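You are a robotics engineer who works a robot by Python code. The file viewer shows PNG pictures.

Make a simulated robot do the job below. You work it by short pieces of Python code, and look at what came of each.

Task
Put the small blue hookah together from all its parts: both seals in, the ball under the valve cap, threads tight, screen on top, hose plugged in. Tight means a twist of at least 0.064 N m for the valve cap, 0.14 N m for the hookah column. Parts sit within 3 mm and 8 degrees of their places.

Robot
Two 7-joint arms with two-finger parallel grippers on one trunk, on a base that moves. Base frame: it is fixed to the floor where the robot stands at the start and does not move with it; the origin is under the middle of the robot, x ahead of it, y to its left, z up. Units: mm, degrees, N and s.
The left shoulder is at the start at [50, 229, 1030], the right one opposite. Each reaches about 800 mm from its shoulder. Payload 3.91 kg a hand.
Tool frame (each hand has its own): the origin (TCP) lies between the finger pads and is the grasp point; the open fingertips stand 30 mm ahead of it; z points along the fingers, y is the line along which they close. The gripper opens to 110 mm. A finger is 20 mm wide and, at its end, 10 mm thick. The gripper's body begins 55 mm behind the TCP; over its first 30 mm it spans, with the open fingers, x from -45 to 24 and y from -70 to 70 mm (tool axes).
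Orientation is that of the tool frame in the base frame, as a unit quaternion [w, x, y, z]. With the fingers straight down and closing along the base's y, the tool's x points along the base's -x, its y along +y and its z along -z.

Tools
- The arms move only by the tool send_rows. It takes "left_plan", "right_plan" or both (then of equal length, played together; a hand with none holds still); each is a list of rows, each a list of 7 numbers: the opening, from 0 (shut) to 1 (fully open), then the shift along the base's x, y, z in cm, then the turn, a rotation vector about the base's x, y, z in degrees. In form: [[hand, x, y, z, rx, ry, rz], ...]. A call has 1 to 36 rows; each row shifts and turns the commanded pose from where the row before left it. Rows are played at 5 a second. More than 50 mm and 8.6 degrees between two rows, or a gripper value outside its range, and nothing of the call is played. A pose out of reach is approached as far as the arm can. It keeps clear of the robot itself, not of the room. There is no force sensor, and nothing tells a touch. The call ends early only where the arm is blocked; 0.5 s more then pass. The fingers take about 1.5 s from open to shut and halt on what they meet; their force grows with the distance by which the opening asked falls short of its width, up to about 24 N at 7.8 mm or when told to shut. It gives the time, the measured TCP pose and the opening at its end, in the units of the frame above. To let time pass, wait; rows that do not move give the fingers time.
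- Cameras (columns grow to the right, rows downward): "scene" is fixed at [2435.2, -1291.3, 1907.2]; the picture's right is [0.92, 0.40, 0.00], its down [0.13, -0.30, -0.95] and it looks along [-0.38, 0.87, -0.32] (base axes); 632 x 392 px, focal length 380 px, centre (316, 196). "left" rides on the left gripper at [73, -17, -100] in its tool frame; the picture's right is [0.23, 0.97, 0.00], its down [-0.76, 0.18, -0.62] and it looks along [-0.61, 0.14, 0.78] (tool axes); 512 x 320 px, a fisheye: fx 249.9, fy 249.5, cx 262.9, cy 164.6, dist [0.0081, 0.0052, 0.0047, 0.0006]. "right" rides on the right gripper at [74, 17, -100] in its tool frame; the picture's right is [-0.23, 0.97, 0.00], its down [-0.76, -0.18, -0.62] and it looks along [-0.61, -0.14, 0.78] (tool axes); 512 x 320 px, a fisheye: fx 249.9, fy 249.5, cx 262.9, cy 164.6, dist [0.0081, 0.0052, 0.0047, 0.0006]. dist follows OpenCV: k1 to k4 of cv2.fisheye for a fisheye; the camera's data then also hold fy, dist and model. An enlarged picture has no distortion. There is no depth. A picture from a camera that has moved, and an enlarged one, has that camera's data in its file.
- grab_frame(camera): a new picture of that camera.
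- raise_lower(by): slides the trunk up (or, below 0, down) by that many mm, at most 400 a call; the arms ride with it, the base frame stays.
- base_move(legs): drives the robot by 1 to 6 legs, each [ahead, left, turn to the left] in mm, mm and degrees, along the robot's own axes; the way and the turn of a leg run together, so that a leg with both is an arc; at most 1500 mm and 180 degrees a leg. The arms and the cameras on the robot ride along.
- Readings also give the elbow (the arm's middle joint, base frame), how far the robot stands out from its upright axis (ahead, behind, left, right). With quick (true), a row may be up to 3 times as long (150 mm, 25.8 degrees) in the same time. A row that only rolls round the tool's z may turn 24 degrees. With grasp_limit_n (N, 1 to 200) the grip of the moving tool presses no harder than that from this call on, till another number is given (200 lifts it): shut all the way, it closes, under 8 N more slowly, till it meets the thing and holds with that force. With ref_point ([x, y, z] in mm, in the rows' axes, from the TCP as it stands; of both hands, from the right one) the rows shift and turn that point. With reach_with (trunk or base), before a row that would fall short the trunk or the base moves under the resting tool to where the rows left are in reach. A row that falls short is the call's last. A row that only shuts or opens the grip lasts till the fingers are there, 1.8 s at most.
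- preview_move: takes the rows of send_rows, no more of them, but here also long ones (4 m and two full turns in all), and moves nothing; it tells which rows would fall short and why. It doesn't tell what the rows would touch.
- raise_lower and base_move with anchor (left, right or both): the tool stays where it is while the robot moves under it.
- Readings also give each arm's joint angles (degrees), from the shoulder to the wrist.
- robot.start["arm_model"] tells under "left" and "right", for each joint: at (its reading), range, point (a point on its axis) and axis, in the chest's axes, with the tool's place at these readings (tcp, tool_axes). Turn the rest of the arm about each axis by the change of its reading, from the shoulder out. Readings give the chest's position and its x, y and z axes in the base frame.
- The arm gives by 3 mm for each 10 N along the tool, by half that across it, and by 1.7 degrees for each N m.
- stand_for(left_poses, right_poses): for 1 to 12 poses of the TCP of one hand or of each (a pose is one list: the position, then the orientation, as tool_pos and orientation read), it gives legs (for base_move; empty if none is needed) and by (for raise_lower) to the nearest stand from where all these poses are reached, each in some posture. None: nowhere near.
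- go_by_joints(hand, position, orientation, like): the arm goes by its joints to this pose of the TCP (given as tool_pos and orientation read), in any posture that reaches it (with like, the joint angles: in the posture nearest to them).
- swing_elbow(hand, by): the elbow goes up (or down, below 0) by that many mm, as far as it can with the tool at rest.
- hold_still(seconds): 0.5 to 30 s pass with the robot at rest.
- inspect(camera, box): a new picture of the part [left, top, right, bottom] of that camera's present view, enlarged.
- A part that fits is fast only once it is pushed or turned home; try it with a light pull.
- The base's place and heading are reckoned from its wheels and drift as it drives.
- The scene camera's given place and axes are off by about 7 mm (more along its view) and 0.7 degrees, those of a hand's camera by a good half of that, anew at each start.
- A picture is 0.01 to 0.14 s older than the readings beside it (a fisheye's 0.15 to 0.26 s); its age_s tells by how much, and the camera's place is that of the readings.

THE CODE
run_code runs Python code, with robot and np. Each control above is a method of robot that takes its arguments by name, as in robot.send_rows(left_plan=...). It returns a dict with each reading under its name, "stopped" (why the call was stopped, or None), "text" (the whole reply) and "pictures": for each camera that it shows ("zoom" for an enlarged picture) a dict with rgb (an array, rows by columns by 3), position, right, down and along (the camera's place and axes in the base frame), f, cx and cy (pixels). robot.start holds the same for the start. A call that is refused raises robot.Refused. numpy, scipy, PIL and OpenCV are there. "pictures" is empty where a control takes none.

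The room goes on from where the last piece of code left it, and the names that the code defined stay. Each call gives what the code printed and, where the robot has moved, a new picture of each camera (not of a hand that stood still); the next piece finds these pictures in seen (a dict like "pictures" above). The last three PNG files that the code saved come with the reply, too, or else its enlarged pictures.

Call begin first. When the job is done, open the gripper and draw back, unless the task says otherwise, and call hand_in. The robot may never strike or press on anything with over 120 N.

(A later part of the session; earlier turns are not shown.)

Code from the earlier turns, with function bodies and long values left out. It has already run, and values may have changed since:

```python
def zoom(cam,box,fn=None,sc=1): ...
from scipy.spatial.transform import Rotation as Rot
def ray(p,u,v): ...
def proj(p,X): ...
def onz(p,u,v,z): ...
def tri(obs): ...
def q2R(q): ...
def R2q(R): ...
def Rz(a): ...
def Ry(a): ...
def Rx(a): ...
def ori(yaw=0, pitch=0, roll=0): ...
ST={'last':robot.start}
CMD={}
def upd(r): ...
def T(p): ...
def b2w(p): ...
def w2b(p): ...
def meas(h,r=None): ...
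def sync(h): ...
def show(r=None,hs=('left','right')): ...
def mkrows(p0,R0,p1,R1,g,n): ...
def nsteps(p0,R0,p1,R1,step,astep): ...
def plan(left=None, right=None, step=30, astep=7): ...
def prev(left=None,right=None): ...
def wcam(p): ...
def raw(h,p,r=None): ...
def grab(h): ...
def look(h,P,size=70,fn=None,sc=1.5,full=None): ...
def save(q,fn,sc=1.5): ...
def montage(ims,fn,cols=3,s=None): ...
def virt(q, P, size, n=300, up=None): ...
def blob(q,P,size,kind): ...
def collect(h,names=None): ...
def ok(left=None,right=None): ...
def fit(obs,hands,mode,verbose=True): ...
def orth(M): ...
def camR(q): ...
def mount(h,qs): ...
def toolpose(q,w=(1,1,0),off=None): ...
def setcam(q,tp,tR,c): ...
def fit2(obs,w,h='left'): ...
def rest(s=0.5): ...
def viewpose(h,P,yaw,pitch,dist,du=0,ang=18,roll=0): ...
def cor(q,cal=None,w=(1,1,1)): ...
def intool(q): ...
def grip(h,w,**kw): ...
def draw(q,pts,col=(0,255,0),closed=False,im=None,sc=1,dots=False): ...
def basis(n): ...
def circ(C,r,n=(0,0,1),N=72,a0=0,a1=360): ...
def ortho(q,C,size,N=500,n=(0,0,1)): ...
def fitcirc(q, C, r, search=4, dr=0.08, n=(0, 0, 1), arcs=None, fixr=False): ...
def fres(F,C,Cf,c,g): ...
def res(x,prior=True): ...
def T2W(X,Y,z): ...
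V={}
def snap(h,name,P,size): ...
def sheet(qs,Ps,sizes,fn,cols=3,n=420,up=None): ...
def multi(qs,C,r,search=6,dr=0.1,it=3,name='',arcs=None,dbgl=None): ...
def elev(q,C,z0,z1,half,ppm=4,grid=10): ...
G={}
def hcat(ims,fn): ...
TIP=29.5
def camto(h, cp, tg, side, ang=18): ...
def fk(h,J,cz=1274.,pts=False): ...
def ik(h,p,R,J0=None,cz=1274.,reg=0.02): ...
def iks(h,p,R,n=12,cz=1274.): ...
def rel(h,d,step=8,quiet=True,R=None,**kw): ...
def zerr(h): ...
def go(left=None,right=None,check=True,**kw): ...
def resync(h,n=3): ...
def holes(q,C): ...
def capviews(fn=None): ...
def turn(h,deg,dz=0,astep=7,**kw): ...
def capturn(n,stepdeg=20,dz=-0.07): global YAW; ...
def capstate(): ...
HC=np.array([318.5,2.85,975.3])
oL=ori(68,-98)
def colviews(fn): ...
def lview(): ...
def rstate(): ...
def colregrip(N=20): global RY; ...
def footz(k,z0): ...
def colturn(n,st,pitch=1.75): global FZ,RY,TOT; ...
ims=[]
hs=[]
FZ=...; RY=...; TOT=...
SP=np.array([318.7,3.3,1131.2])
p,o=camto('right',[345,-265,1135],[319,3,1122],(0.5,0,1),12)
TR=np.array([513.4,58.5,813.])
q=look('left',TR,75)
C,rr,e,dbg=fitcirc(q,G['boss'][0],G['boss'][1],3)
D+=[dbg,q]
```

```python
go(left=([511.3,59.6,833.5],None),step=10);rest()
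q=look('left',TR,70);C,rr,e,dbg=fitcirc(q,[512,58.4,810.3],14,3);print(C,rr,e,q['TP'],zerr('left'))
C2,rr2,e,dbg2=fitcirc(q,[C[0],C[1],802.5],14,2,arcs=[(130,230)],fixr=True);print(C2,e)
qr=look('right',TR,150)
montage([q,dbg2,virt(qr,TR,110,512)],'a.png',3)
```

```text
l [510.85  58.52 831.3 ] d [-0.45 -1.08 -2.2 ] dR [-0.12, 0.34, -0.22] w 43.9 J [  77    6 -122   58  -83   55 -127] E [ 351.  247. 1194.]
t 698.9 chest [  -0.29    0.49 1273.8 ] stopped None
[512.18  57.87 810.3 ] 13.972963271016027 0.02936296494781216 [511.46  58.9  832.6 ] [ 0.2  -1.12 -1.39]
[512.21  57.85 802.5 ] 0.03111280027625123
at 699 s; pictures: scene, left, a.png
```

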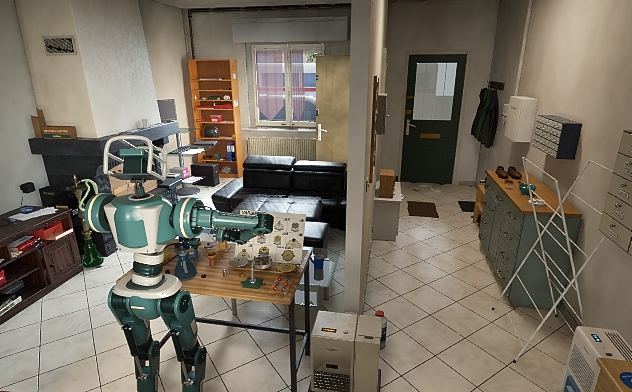

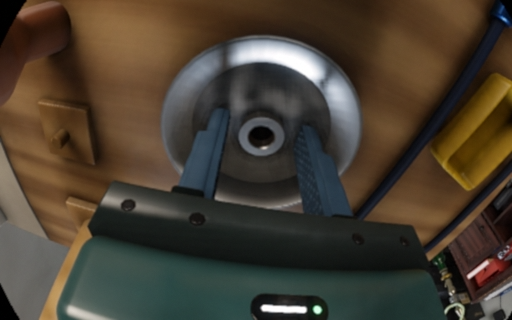

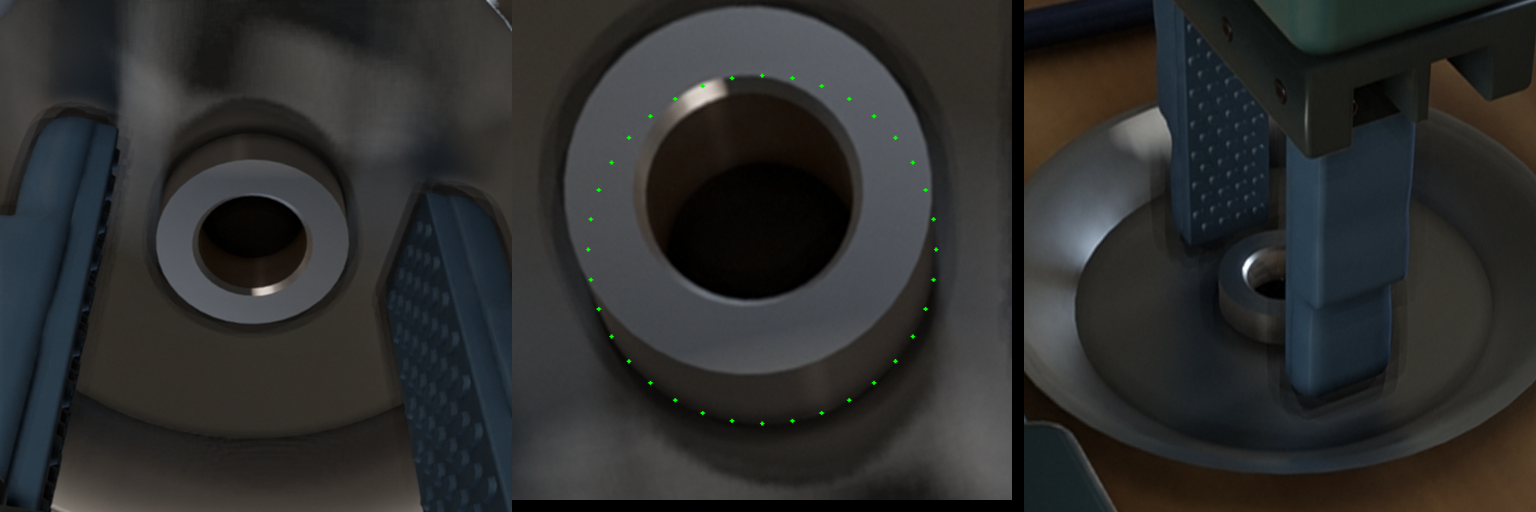

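```python
rel('left',[0.7,-1.0,0.2]);print(grip('left',0,grasp_limit_n=200));rest()
rel('left',[0,0,30],8);rest()
def inhand(h,P,r,size=70,search=3,dr=0.05,arcs=None):
    f=grab(h);q=intool(look(h,f['TP']+f['TR']@np.array(P,float),size,full=f))
    C,rr,e,dbg=fitcirc(q,P,r,search,dr,arcs=arcs);k=q['position'];Cr=k+(C-k)*r/rr
    return C,rr,Cr,dbg
C,rr,Cr,dbg=inhand('left',[0,0,22.4],14);print(C,rr,Cr,ST['last']['left_grip_width'])
wp=[([480,90,1000],None),([420,110,1185],None),([SP[0],SP[1],1185],None)]
if ok(left=wp+[([SP[0],SP[1],1135],None)]):
    go(left=wp,step=20);rel('left',[0,0,-13],6);rest(1)
    qr=look('right',SP,150);ql=look('left',SP+[0,0,15],50)
    print(ql['TP']);hcat([elev(qr,SP,1090,1170,70,7),draw(ql,circ(SP,5.9),closed=True)],'a.png')
```

```text
26.7
[ 0.75 -0.11 22.4 ] 13.966791895968774 [ 0.56 -0.06 22.71] 26.6
l [ 317.84    3.49 1185.7 ] d [-0.86  0.19  0.7 ] dR [0.09, 0.07, -0.06] w 26.6 J [ 124   16 -103  114  -60   75  -90] E [ 303.  295. 1440.]
t 708.4 chest [  -0.57   -0.99 1276.3 ] stopped None
[ 318.35    3.93 1171.47]
at 711 s; pictures: scene, left, a.png
```

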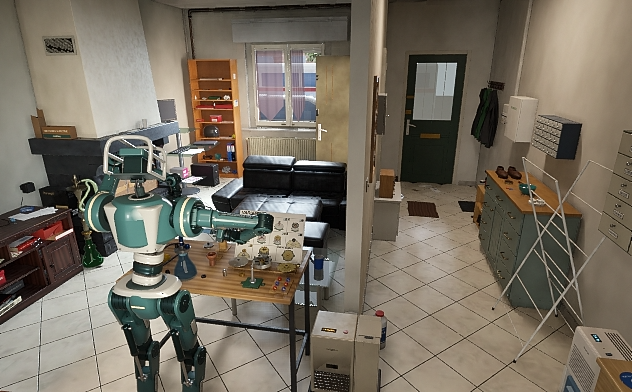

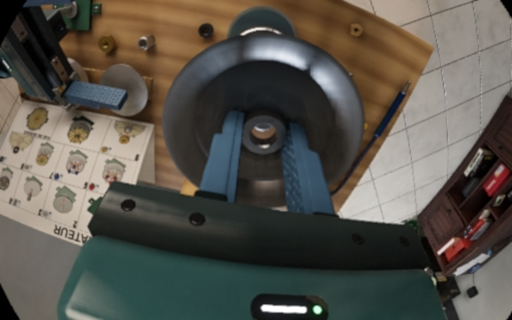

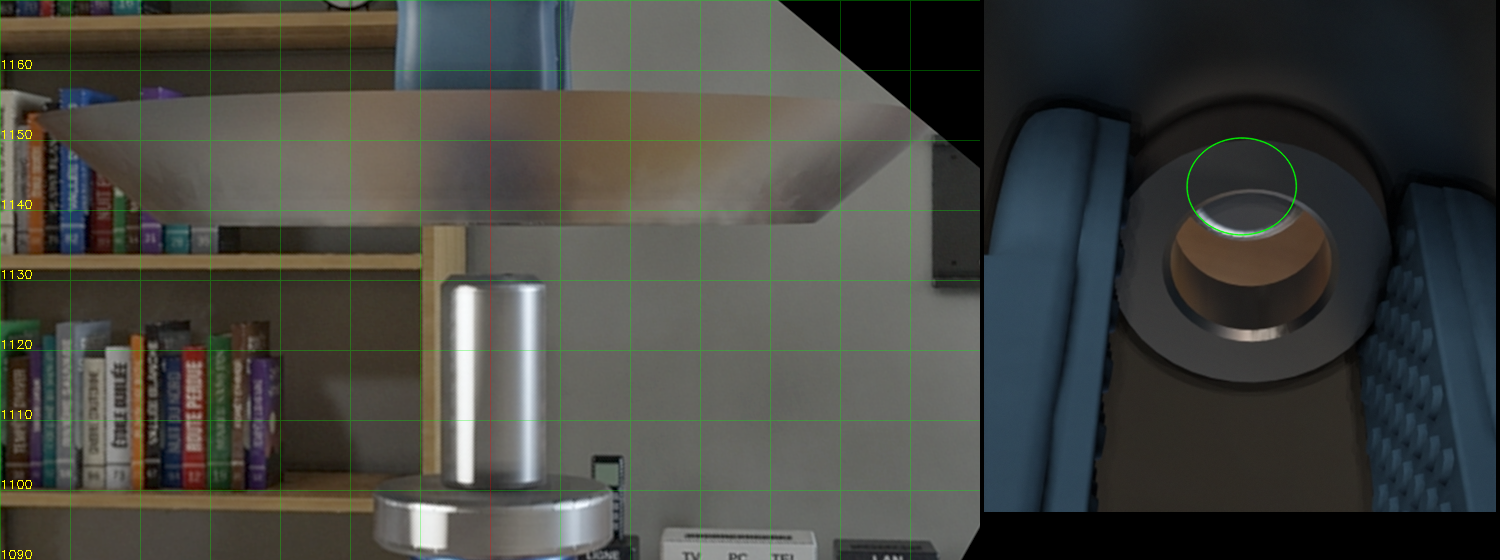

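```python
rel('left',[0.8,-0.1,-4],3);ims=[]
for d in (-8,-20,-6):
    rel('left',[0,0,d],4);rest();print(CMD['left'][0],zerr('left'),ST['last']['left_grip_width']);ims.append(elev(look('right',SP-[0,0,15],150),SP,1085,1150,68,4))
hcat(ims,'a.png')
```

```text
[ 319.5    3.2 1160. ] [-0.06 -0.89 -0.61] 26.6
[ 319.5    3.2 1140. ] [ 1.23 -0.51  0.01] 26.6
[ 319.5    3.2 1134. ] [0.17 1.09 0.31] 26.6
at 716 s; pictures: scene, left, a.png
```

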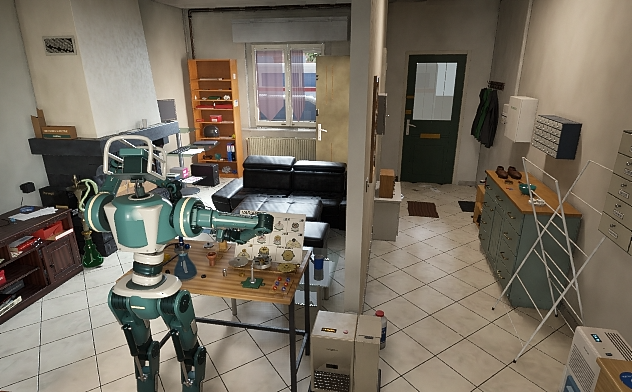

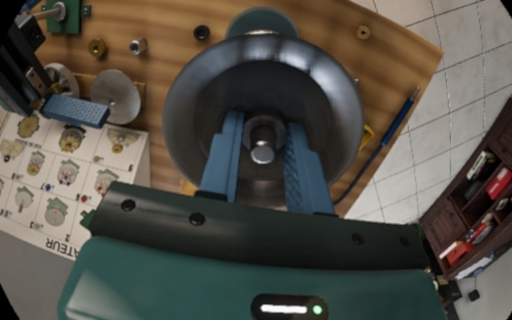

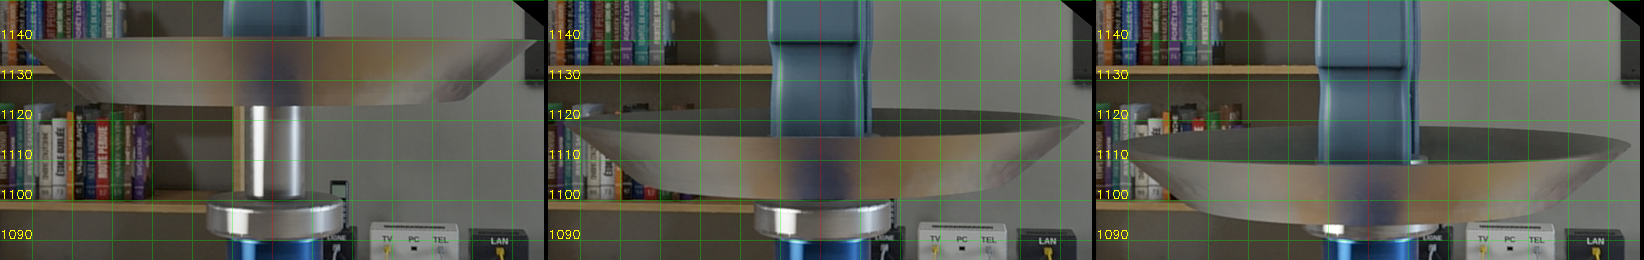

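```python
rel('left',[0,0,-2],2);rest();print(zerr('left'));rel('left',[0,0,1.5],2);grip('left',44);rest()
rel('left',[0,0,50],10);rest()
q=look('left',SP-[0,0,15],80);C,rr,e,dbg=fitcirc(q,[SP[0],SP[1],1111.6],14,2,0.04);print('boss',C,rr,e);C2,rr,e,dbg2=fitcirc(q,SP,5.9,2,0.06);print('sp',C2,rr)
hcat([elev(look('right',SP-[0,0,15],150),SP,1085,1150,68,6),q['rgb']],'a.png')
BS=np.array([330.4,117.9,817.]);oB=ori(250,12);pB=np.array([BS[0],BS[1],806.3])-oB[:,2]*TIP
wp=[([350,150,1185],ori(60,0)),([370,230,1080],ori(170,0)),([360,230,920],oB),(pB+[0,15,40],oB,40/110)]
if ok(left=wp+[(pB,oB)]):
    go(left=wp,astep=8);rest()
    q=look('left',BS,55);C,rr,e,dbg=fitcirc(q,BS,9.7,3,0.05);print(C,rr,e,zerr('left'));montage([q,dbg,look('scene',[330,90,950],400)],'b.png')
```

```text
[0.25 0.89 2.33]
boss [ 319.11    3.5  1111.6 ] 13.997883549649433 0.05026294309658434
sp [ 319.52    3.04 1131.2 ] 5.7263815696441025
l [330.6  138.54 874.7 ] d [-1.9  -0.12 -0.46] dR [0.35, -0.21, 0.11] w 39.8 J [  80   41 -122  113 -108   49  147] E [ 286.  423. 1224.]
t 728.4 chest [  -1.68   -0.49 1275.  ] stopped None
[329.73 118.12 817.  ] 9.822817762725583 0.031717378544425336 [-1.32 -0.   -0.28]
at 729 s; pictures: scene, left, a.png, b.png
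```

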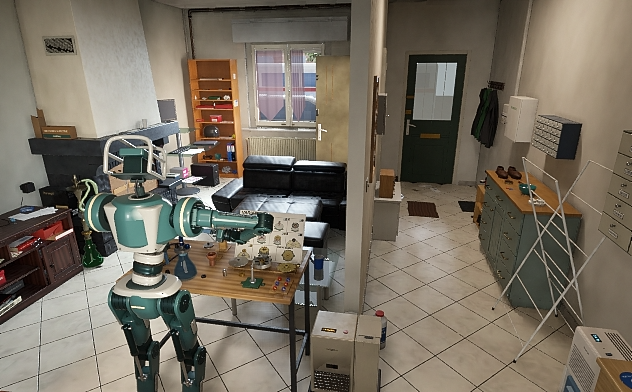

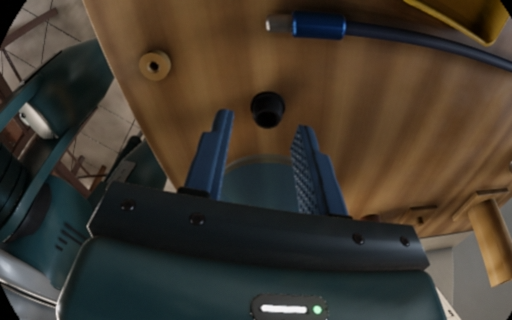

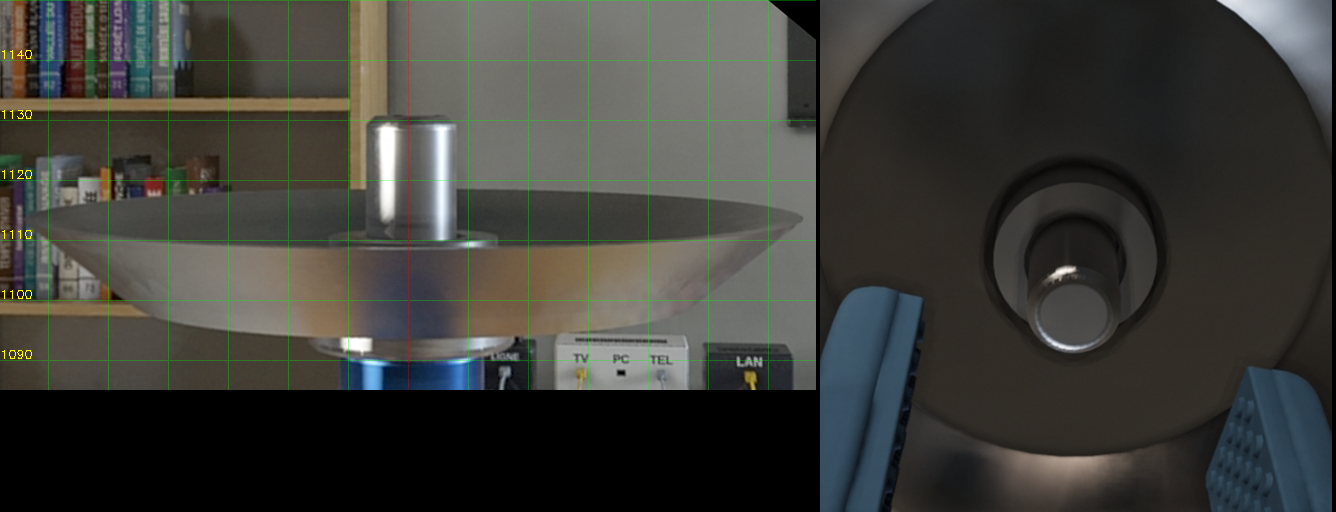

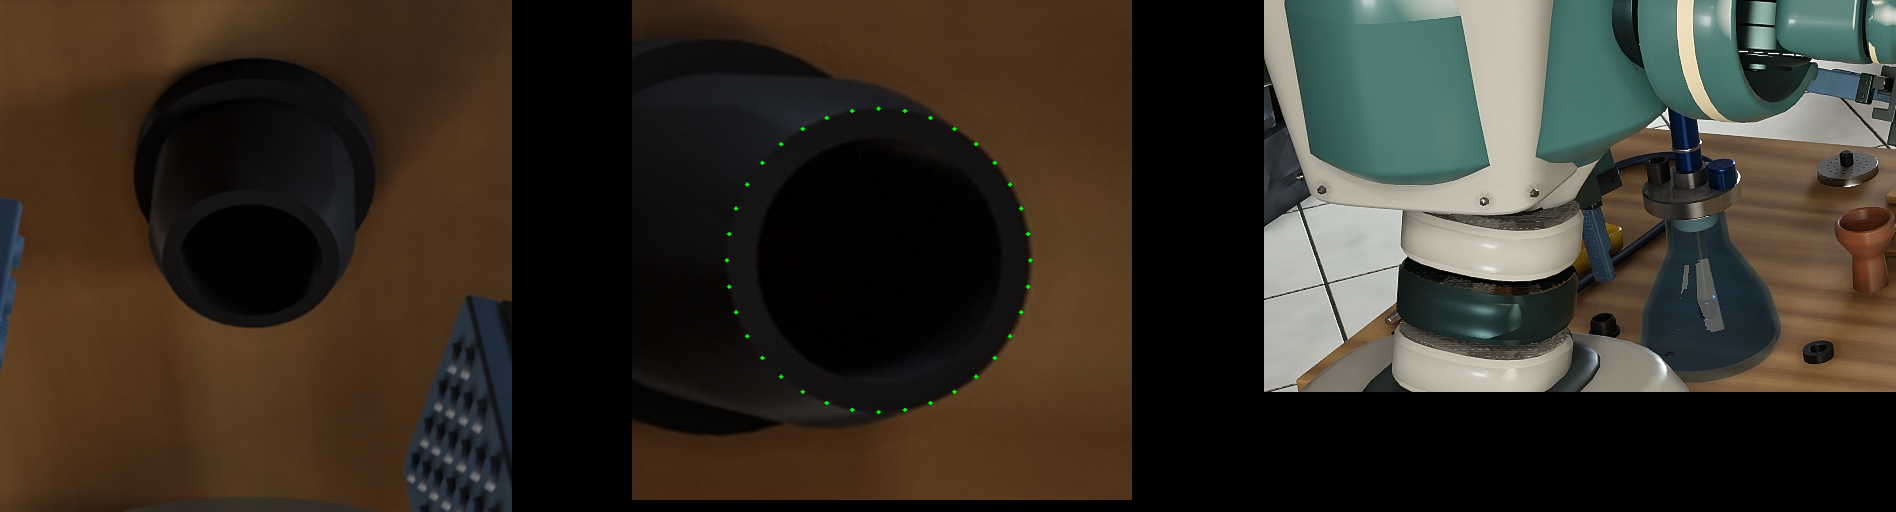

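```python
V['bseal'].append(q);D=[]
G['bseal']=multi(V['bseal'][1:],[330,118,817.5],9.75,1.2,0.03,it=1,name='bseal',dbgl=D)
BS=np.array([330.0,118.1,817.5]);pB=np.array([BS[0],BS[1],806.5])-oB[:,2]*TIP
go(left=[(pB+[1.2,0,20],None),(pB+[1.2,0,0.3],None)],step=8);rest()
q=look('left',BS-[0,0,5],55);C,rr,e,dbg=fitcirc(q,BS,9.75,2,0.04);print(C,rr,e,q['TP']+q['TR'][:,2]*TIP);montage([q,dbg],'a.png')
```

```text
bseal [329.86 118.46 817.57] r [9.78 9.75 9.79] miss [0.2, 0.1, 0.1] rms [0.03 0.04 0.03]
l [332.57 124.28 835.9 ] d [-0.73  0.42  0.24] dR [0.24, -0.17, 0.11] w 39.8 J [  75   36 -122  107 -110   46  148] E [ 296.  400. 1197.]
t 730.8 chest [  -1.62    0.11 1274.3 ] stopped None
[330.48 118.16 817.5 ] 9.8125176981196 0.03764574346223292 [331.03 118.28 806.73]
at 731 s; pictures: scene, left, a.png
```

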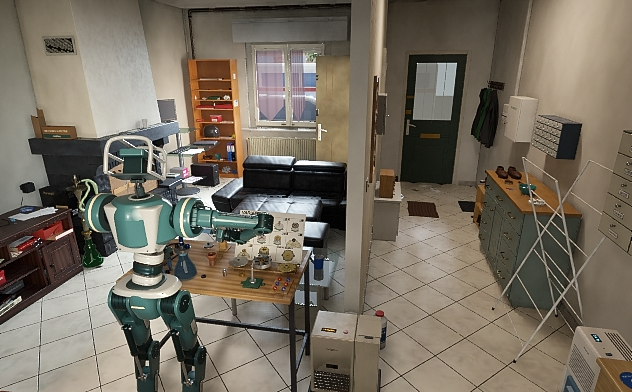

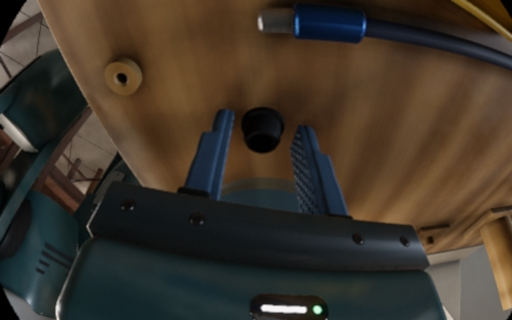

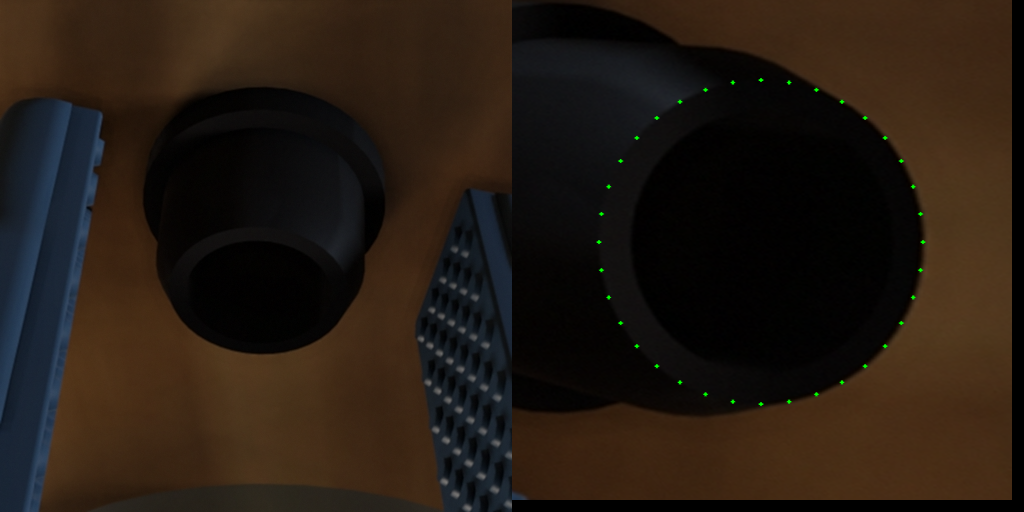

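```python
rel('left',[-0.5,0,-0.3]);print(grip('left',0));rest()
go(left=[(CMD['left'][0]+[0,3,20],None)],step=8,quiet=True);rest()
q=look('left',BS+[0,3,15],55);C,rr,e,dbg=fitcirc(q,BS+[0,3,20],9.78,2,0.04);BST=q['TR'].T@(C-q['TP']);print(C,rr,BST,ST['last']['left_grip_width'])
SP=np.array([319.1,3.3,1131.0])
oS=ori(200,12);pS=SP+[0,0,17.6+6]-oS@BST
wp=[([350,220,900],None),([370,220,1100],ori(220,12)),([350,130,1195],oS),(pS+[0,0,20],oS)]
if ok(left=wp+[(pS-[0,0,28],oS)]):
    go(left=wp,step=22);rel('left',[0,0,-20],6);rest(1)
    qr=look('right',SP+[0,0,5],70);ql=look('left',SP+[0,0,10],55)
    C,rr,e,dbg=fitcirc(ql,SP+[0,0,23.6],9.78,2.5,0.04);print(C,rr,e)
    C2,rr,e,dbg2=fitcirc(ql,[SP[0],SP[1],1111.2],14,2.5,0.04,arcs=[(-60,100)],fixr=True);print(C2,rr,e)
    hcat([elev(qr,SP,1105,1160,25,9),ql['rgb'],dbg2],'a.png')
```

```text
22.4
[330.51 120.73 837.5 ] 9.84464839112662 [-2.24  0.23 19.46] 22.4
l [ 323.75    5.16 1193.  ] d [-1.13 -0.49 -0.17] dR [0.03, -0.41, 0.17] w 22.4 J [116  20 -98 108 -55  80 104] E [ 315.  315. 1406.]
t 740.3 chest [  -0.07    0.12 1274.4 ] stopped None
[ 318.64    3.61 1154.6 ] 9.871341944294835 0.048388557782531635
[ 319.94    2.97 1111.2 ] 14.0 0.08050302104939265
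at 743 s; pictures: scene, left, a.png
```

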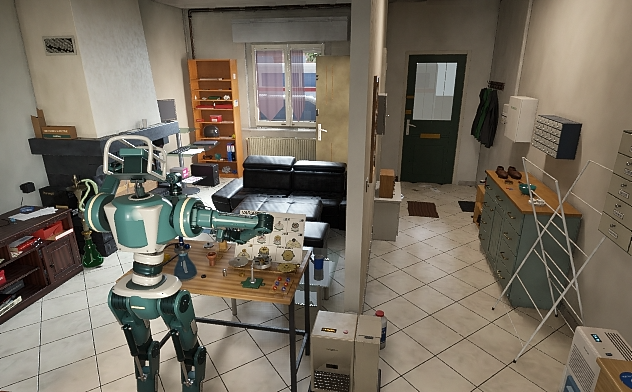

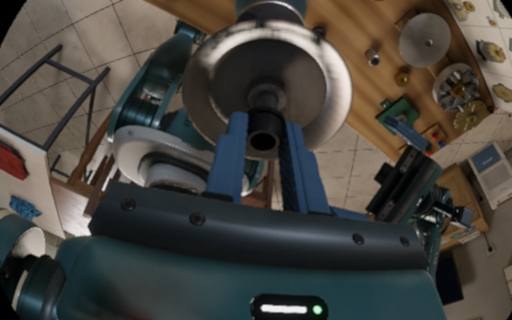

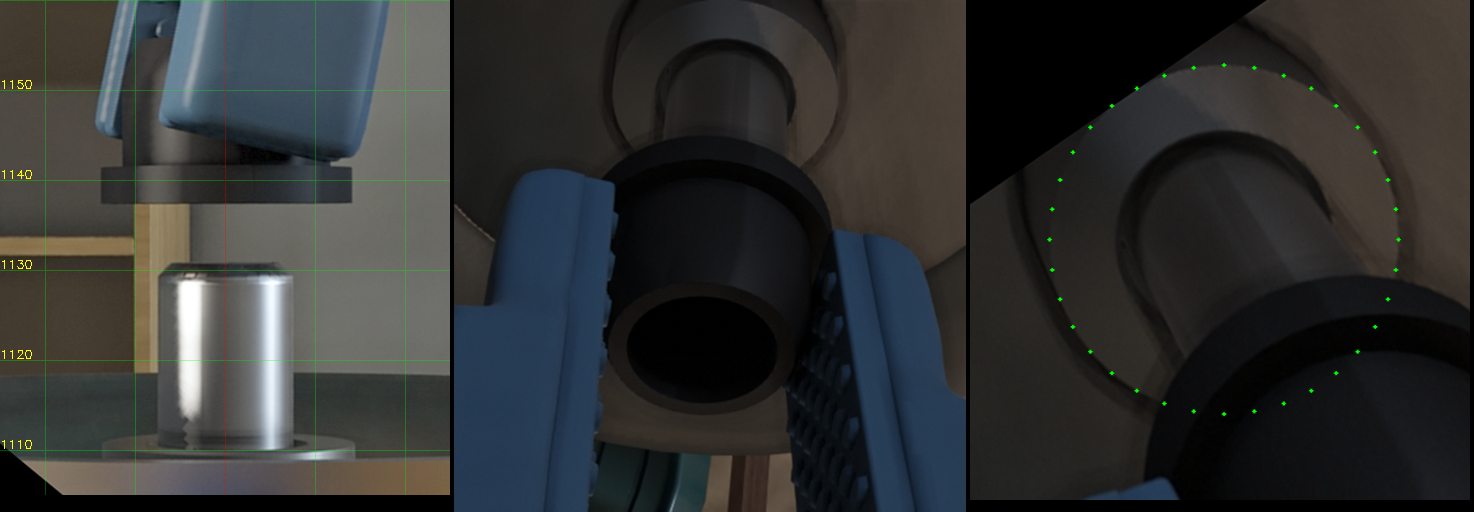

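```python
rel('left',[0,-0.7,-4],3);ims=[]
for d in (-7,-12,-5.5):
    rel('left',[0,0,d],3);rest();print(CMD['left'][0],zerr('left'),ST['last']['left_grip_width']);ims.append(elev(look('right',SP-[0,0,5],70),SP,1100,1150,25,9))
hcat(ims,'a.png')
```

```text
[ 324.88    4.95 1162.17] [-1.11  0.17  0.86] 22.4
[ 324.88    4.95 1150.17] [-1.44 -0.03 -0.47] 22.4
[ 324.88    4.95 1144.67] [-1.68  1.    1.75] 22.4
at 748 s; pictures: scene, left, a.png
```

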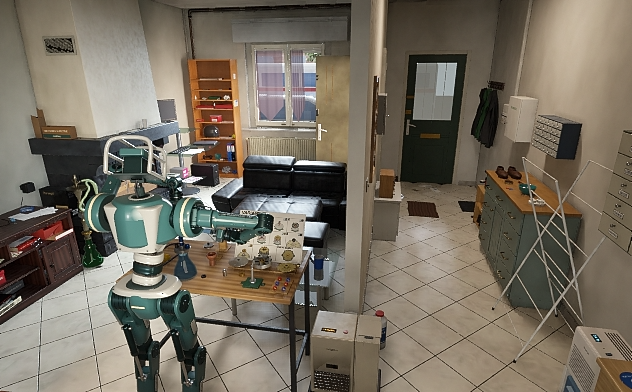

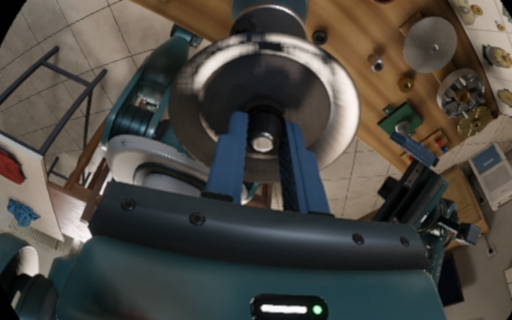

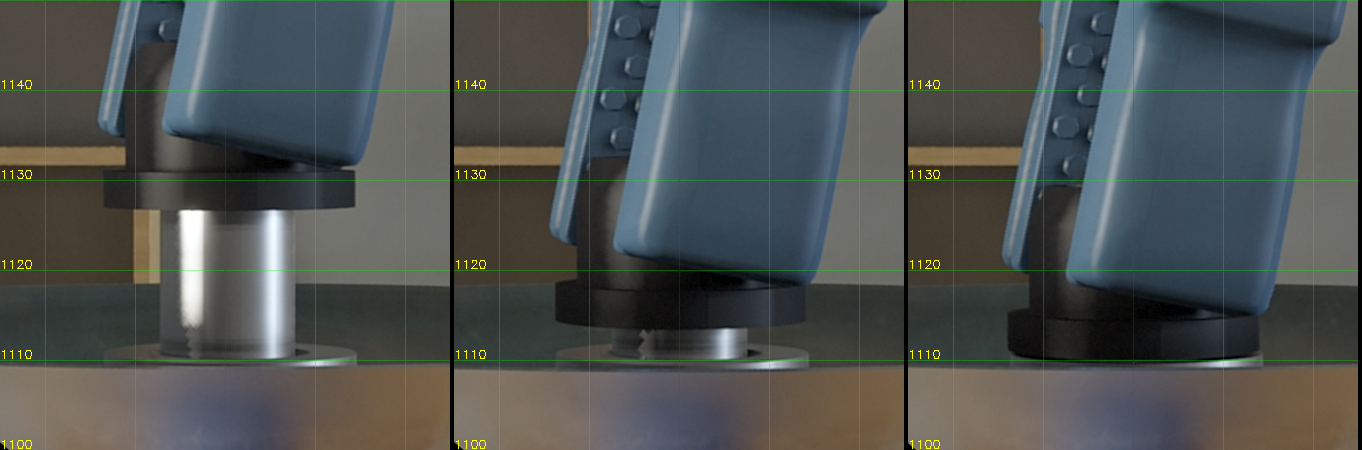

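```python
rel('left',[0,0,-2.5],2);rest();print(zerr('left'));rel('left',[0,0,3.5],2);grip('left',40);rest()
rel('left',[3,2,45],10);rest()
a=elev(look('right',SP-[0,0,5],70),SP,1100,1150,25,9)
q=look('left',SP-[0,0,8],55);C,rr,e,dbg=fitcirc(q,SP,5.85,2.5,0.06);print(C,rr,e)
grip('left',110)
p,o=camto('left',[345,271,1140],[319,3,1128],(0.5,0,1),12);OBSL=(p,o);print(p)
go(left=[([350,120,1195],ori(140,-15)),([350,180,1160],ori(100,-70)),(p,o)],astep=8)
BW=np.array([460.1,-93.7,872.1])
go(right=[([370,-190,1090],ori(-85,-60)),([440,-150,1020],ori(-45,-10)),([BW[0],BW[1],935],ori(0,0),80/110)],astep=7);rest()
q2=look('right',BW,85);C,rr,e,dbg=fitcirc(q2,BW,23.7,3,0.04);print(C,rr,e,q2['TP'],zerr('right'))
hcat([a,q['rgb'],q2['rgb']],'a.png')
```

```text
[-1.23  0.03  4.66]
[ 318.3     2.54 1131.  ] 5.789016850288887 0.07457471266573826
[ 290.76  155.9  1093.86]
l [ 287.99  157.08 1095.5 ] d [-2.77  1.18  1.64] dR [-0.3, -0.03, 0.05] w 109.6 J [  64   78 -106  120   12   55 -113] E [ 119.  530. 1232.]
t 758.6 chest [  -0.69    0.9  1276.4 ] stopped None
r [459.04 -94.36 934.8 ] d [-1.06 -0.66 -0.2 ] dR [0.21, -0.27, -0.06] w 80.0 J [  90   23 -118   91  -91   62 -111] E [ 343. -332. 1267.]
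t 763.9 chest [  -1.59    1.03 1278.  ] stopped None
[461.   -94.52 872.1 ] 23.73754077484979 0.13899225850740812 [459.59 -93.81 934.5 ] [-0.71 -0.13 -0.71]
at 764 s; pictures: scene, right, left, a.png
```

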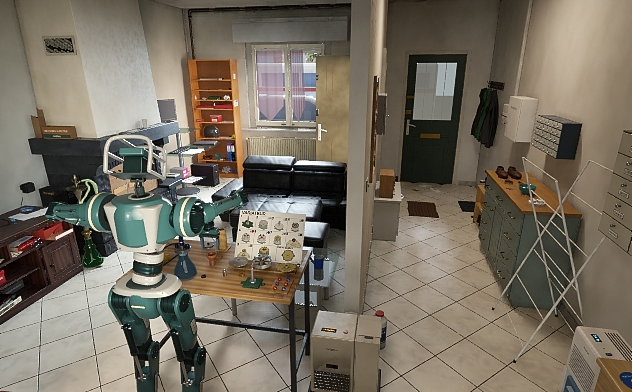

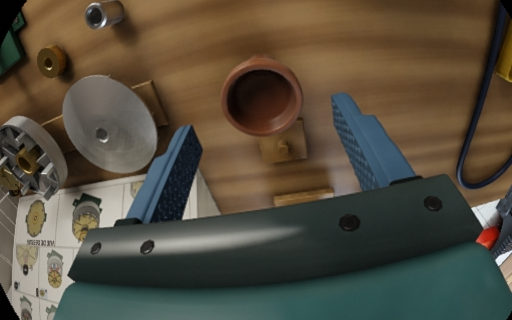

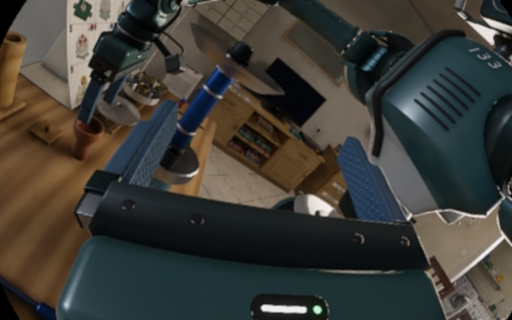

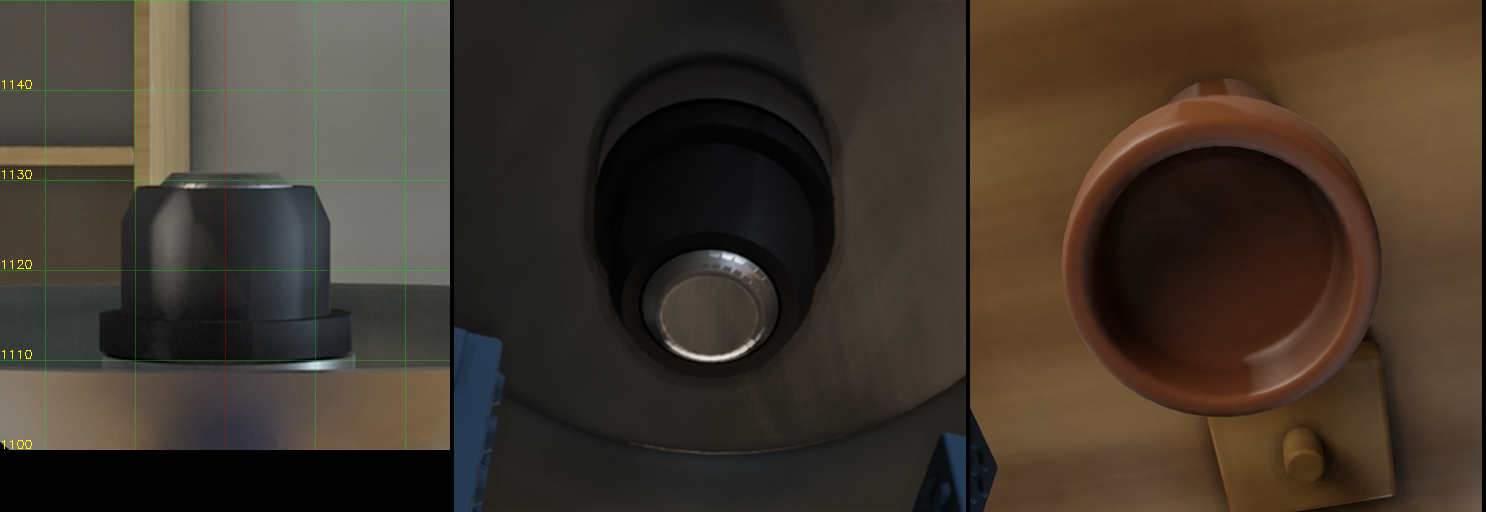

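```python
BW=np.array([460.6,-94.1,872.1])
go(right=([BW[0]+0.5,BW[1],885.5],None),step=10);rest()
q2=look('right',BW,85);C,rr,e,dbg=fitcirc(q2,BW,23.7,3,0.04);print(C,rr,e,q2['TP'])
d=C-q2['TP'];rel('right',[0,d[1],0]);print(grip('right',0,grasp_limit_n=20));rest()
rel('right',[0,0,25],8);rest()
SP=np.array([319.0,3.1,1131.0])
wp=[([465,-100,1000],None),([455,-100,1240],None),([SP[0],SP[1],1240],None)]
if ok(right=wp+[([SP[0],SP[1],1196],None)]):
    go(right=wp,step=22);rel('right',[0,0,-18],6);rest(1)
    ql=look('left',SP+[0,0,25],120);qr=look('right',SP+[0,0,20],90);print(qr['TP'],ST['last']['right_grip_width'])
    hcat([elev(ql,SP,1105,1215,40,6),qr['rgb']],'a.png')
```

```text
r [459.24 -96.37 884.  ] d [-1.86 -2.27 -1.5 ] dR [0.3, -0.2, -0.22] w 80.0 J [  84   21 -120   85  -94   58 -112] E [ 345. -324. 1236.]
t 765.8 chest [  -1.54    1.23 1278.  ] stopped None
[459.96 -93.65 872.1 ] 23.99848664778191 0.13121977294061984 [460.15 -95.27 884.82]
57.0
r [ 320.93    1.86 1238.2 ] d [ 1.93 -1.24 -1.8 ] dR [0.3, -0.2, -0.38] w 57.0 J [125  17 -95 109 -57  84 -90] E [ 300. -299. 1445.]
t 775.6 chest [  -0.78   -0.21 1274.  ] stopped None
[ 319.14    3.14 1222.6 ] 57.0
at 778 s; pictures: scene, right, a.png
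```

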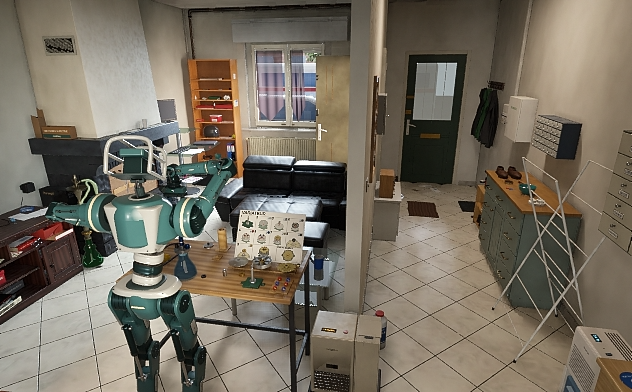

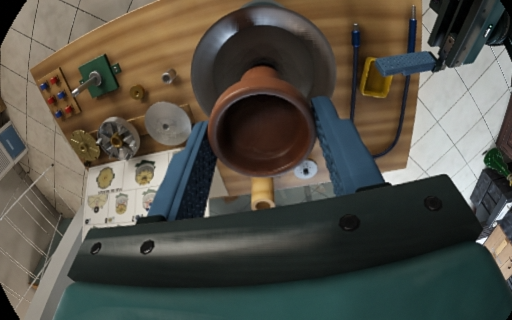

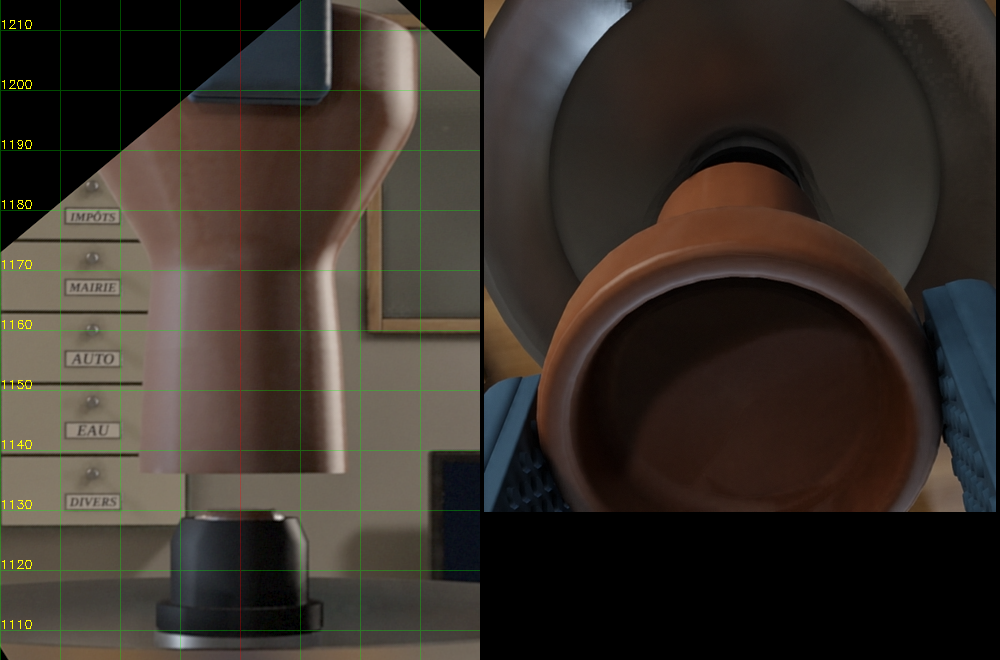

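```python
qr=look('right',SP+[0,0,0],55)
C1,rr,e,d1=fitcirc(qr,[SP[0],SP[1],1137.2],17,2,0.03,arcs=[(125,235)],fixr=True);print(C1,e)
C2,rr,e,d2=fitcirc(qr,[SP[0],SP[1],1111.3],14,2,0.03,arcs=[(135,225)],fixr=True);print(C2,e)
qr2=look('right',SP-[0,0,20],150);C3,rr,e,d3=fitcirc(qr2,[SP[0],SP[1],1115],63,2,0.03,arcs=[(70,290)]);print(C3,rr,e)
montage([d1,d2,d3],'b.png',3,330)
```

```text
[ 318.11    2.83 1137.2 ] 0.06943312272855097
[ 319.49    3.58 1111.3 ] 0.04255046294439819
[ 319.75    3.87 1115.  ] 63.17736947137177 0.0823311479261382
at 778 s; pictures: b.png
```

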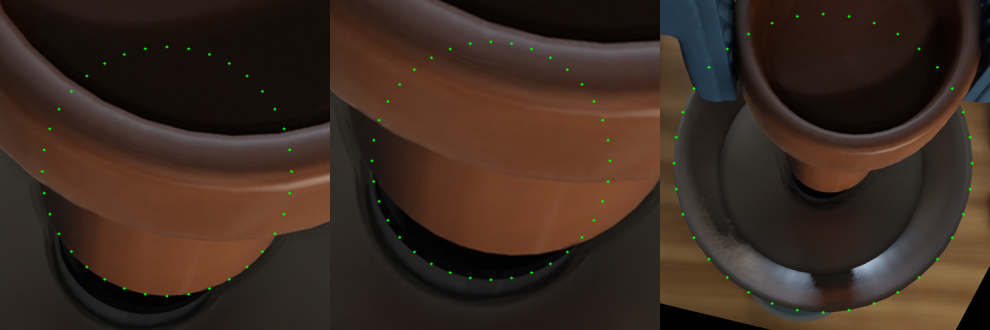

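```python
rel('right',[0.8,0.6,-4],3);ims=[]
for d in (-7,-8,-4.5):
    rel('right',[0,0,d],3);rest();print(CMD['right'][0],zerr('right'),ST['last']['right_grip_width']);ims.append(elev(look('left',SP-[0,0,5],70),SP,1100,1150,25,9))
hcat(ims,'a.png')
```

```text
[ 319.8    3.7 1211. ] [-0.02 -1.06  0.78] 57.0
[ 319.8    3.7 1203. ] [-0.   -0.63  0.52] 57.0
[ 319.8    3.7 1198.5] [-0.77  0.88  2.59] 57.0
at 783 s; pictures: scene, right, a.png
```

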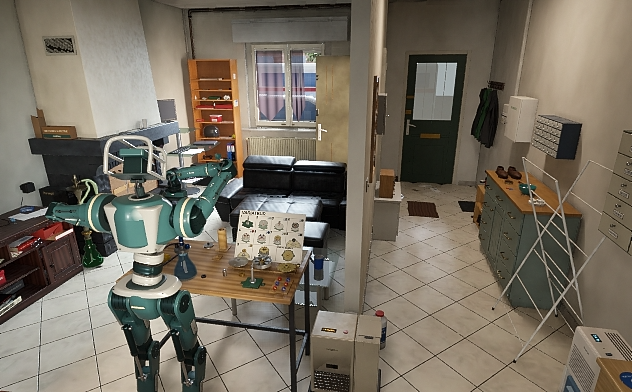

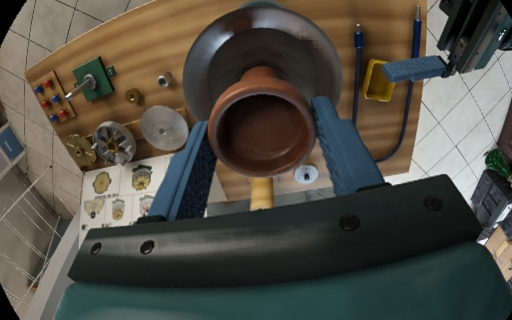

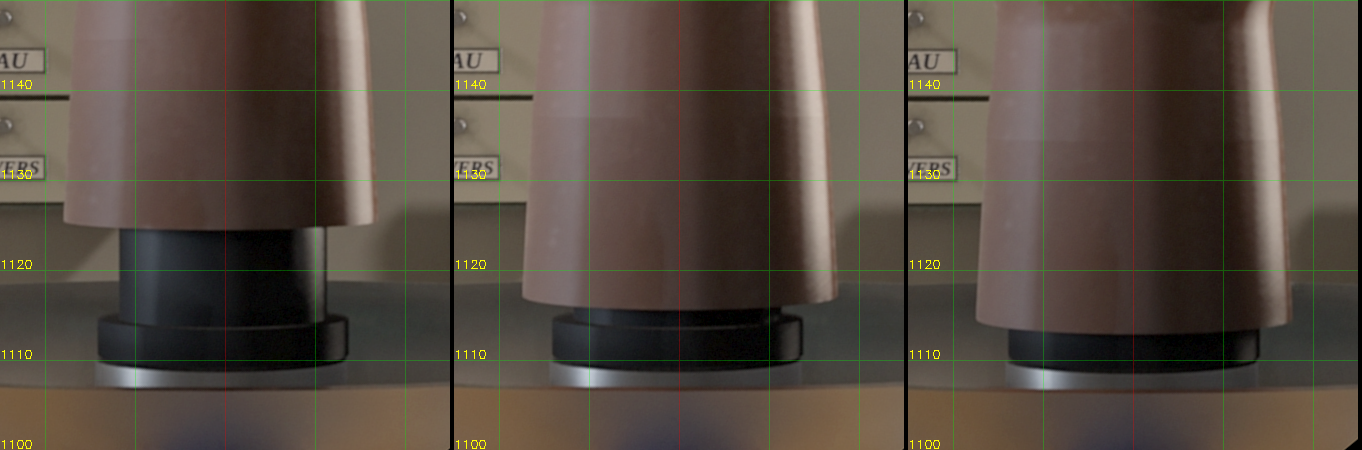

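```python
rel('right',[0,0,-2.5],2);rest();print(zerr('right'));rel('right',[0,0,4],2);grip('right',80);rest()
rel('right',[0,0,45],10);rest()
BT=np.array([319.2,3.3,1187.3]);q=look('right',BT,85);C,rr,e,dbg=fitcirc(q,BT,23.7,3,0.04);print(C,rr,e)
a=elev(look('left',SP+[0,0,25],130),SP,1095,1200,40,5)
hcat([a,q['rgb']],'a.png')
grip('right',110,grasp_limit_n=200)
go(right=[([350,-150,1245],ori(-60,-20)),([380,-230,1220],ori(-90,-60))],astep=7)
go(left=[([380,220,1150],ori(70,-50)),([450,190,1080],ori(10,0)),([560,100,1000],ori(-17,30))],astep=7);rest()
SC=np.array([692.8,32.4,808.]);V['screen'].append(look('left',SC,100))
for cz,P in ((1274,45),(1204,35),(1184,30)):
    o=ori(-17,P);p=SC+[0,0,12]-o[:,2]*23.5;J,e=ik('left',p,o,cz=cz);print(cz,P,J.round(),round(e,1))
```

```text
[-0.32 -0.17  4.59]
[ 318.56    3.55 1187.3 ] 23.757203174772176 0.1773912558964441
r [ 380.38 -232.08 1219.9 ] d [ 0.38 -2.08 -0.1 ] dR [-0.17, -0.17, -0.25] w 110.1 J [ 112   82 -106  113  -31   66  -70] E [ 113. -534. 1292.]
t 793.5 chest [  -1.17   -0.11 1275.4 ] stopped None
l [ 559.19  100.9  1002.1 ] d [-0.81  0.9   2.1 ] dR [0.36, 0.33, -0.13] w 109.6 J [  89   31 -108   94 -119   53 -121] E [ 323.  373. 1265.]
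t 799.1 chest [   0.78    0.62 1278.6 ] stopped None
1274 45 [  63.   -2. -110.   27. -125.   18. -132.] 0.0
1204 35 [  73.    3. -105.   39. -110.   36. -145.] 0.0
1184 30 [  75.    1. -101.   36. -104.   44. -153.] 0.0
at 800 s; pictures: scene, right, left, a.png
```

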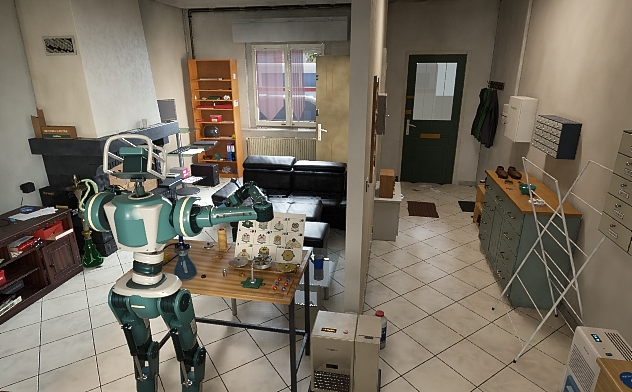

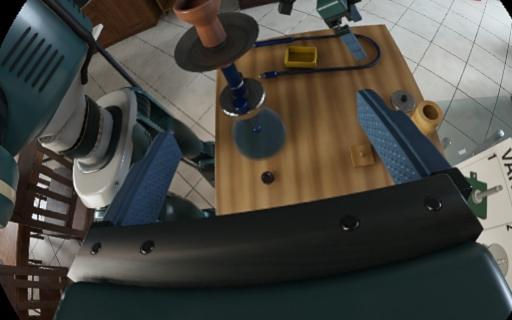

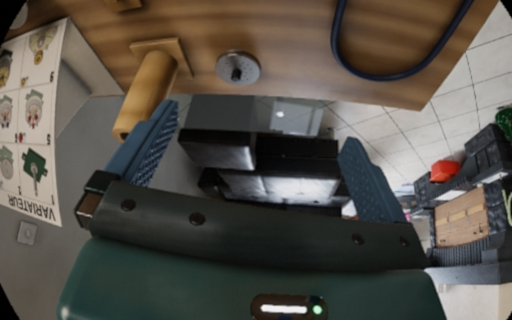

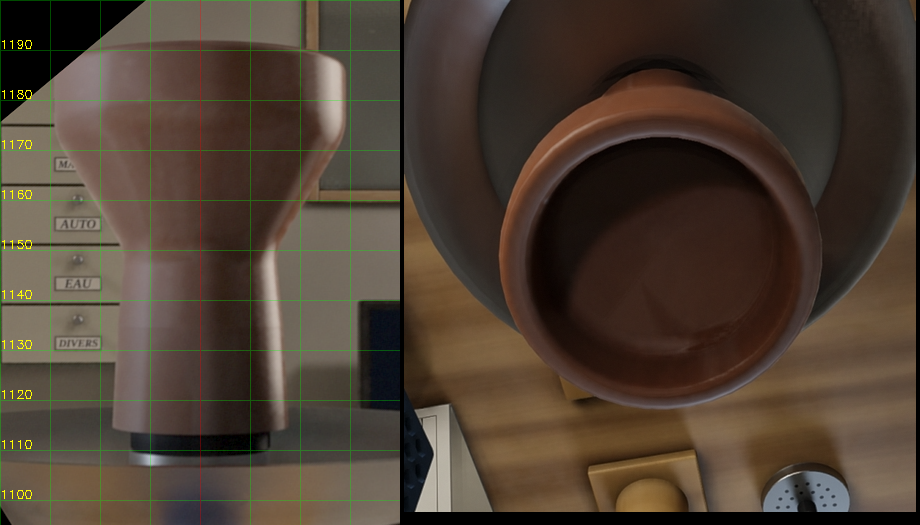

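```python
r=upd(robot.raise_lower(by=-70));dz=b2w(r['chest position'])[2]-1278.6;print(dz,r['stopped'])
for h in ('left','right'): CMD[h][0]=CMD[h][0]+[0,0,-70]
rest();resync('left',3)
def armclear(h):
    r=ST['last'];cz=r['chest position'][2];P=fk(h,r[h+'_joint angles'],cz,True)[2]
    pts=np.vstack([np.linspace(P[1],P[3],20),np.linspace(P[3],P[5],20)]);m=pts[:,2]<1280
    d=np.linalg.norm(pts[:,:2]-[319,3],axis=1);i=np.where(m,d,1e9).argmin();print('arm axis to hookah axis',d[i].round(),'at',pts[i].round())
oC=ori(-17,35);pC=SC+[0,0,12.5]-oC[:,2]*23.5
print(ok(left=[(pC+[-30,10,50],oC,32/110),(pC,oC)]))
go(left=(pC+[-30,10,50],oC,32/110),step=20);rest();armclear('left')
q=look('left',SC,100);V['screen'].append(q);D=[]
G['screen']=multi(V['screen'],SC,32.3,3,0.03,it=2,name='screen',dbgl=D);montage(D,'a.png',4,300)
```

```text
-73.79999999999995 None
[[-1.66  0.92  3.01  0.25  0.36 -0.  ]
 [-1.73  0.79  0.98  0.21  0.35 -0.03]
 [-1.9   0.76  2.07  0.21  0.35  0.  ]]
True
l [649.32  49.42 890.4 ] d [-0.59  3.08  0.65] dR [-0.04, 0.28, 0.07] w 32.5 J [  81   13 -107   62 -116   42 -131] E [ 349.  282. 1154.]
t 806.6 chest [  -1.46    1.93 1204.9 ] stopped None
arm axis to hookah axis 216.0 at [ 475.  153. 1084.]
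screen [690.09  31.06 810.69] r [31.96 32.1  31.85 31.88] miss [0.2, 0.6, 0.2, 0.5] rms [0.08 0.08 0.13 0.12]
at 807 s; pictures: scene, right, left, a.png
```

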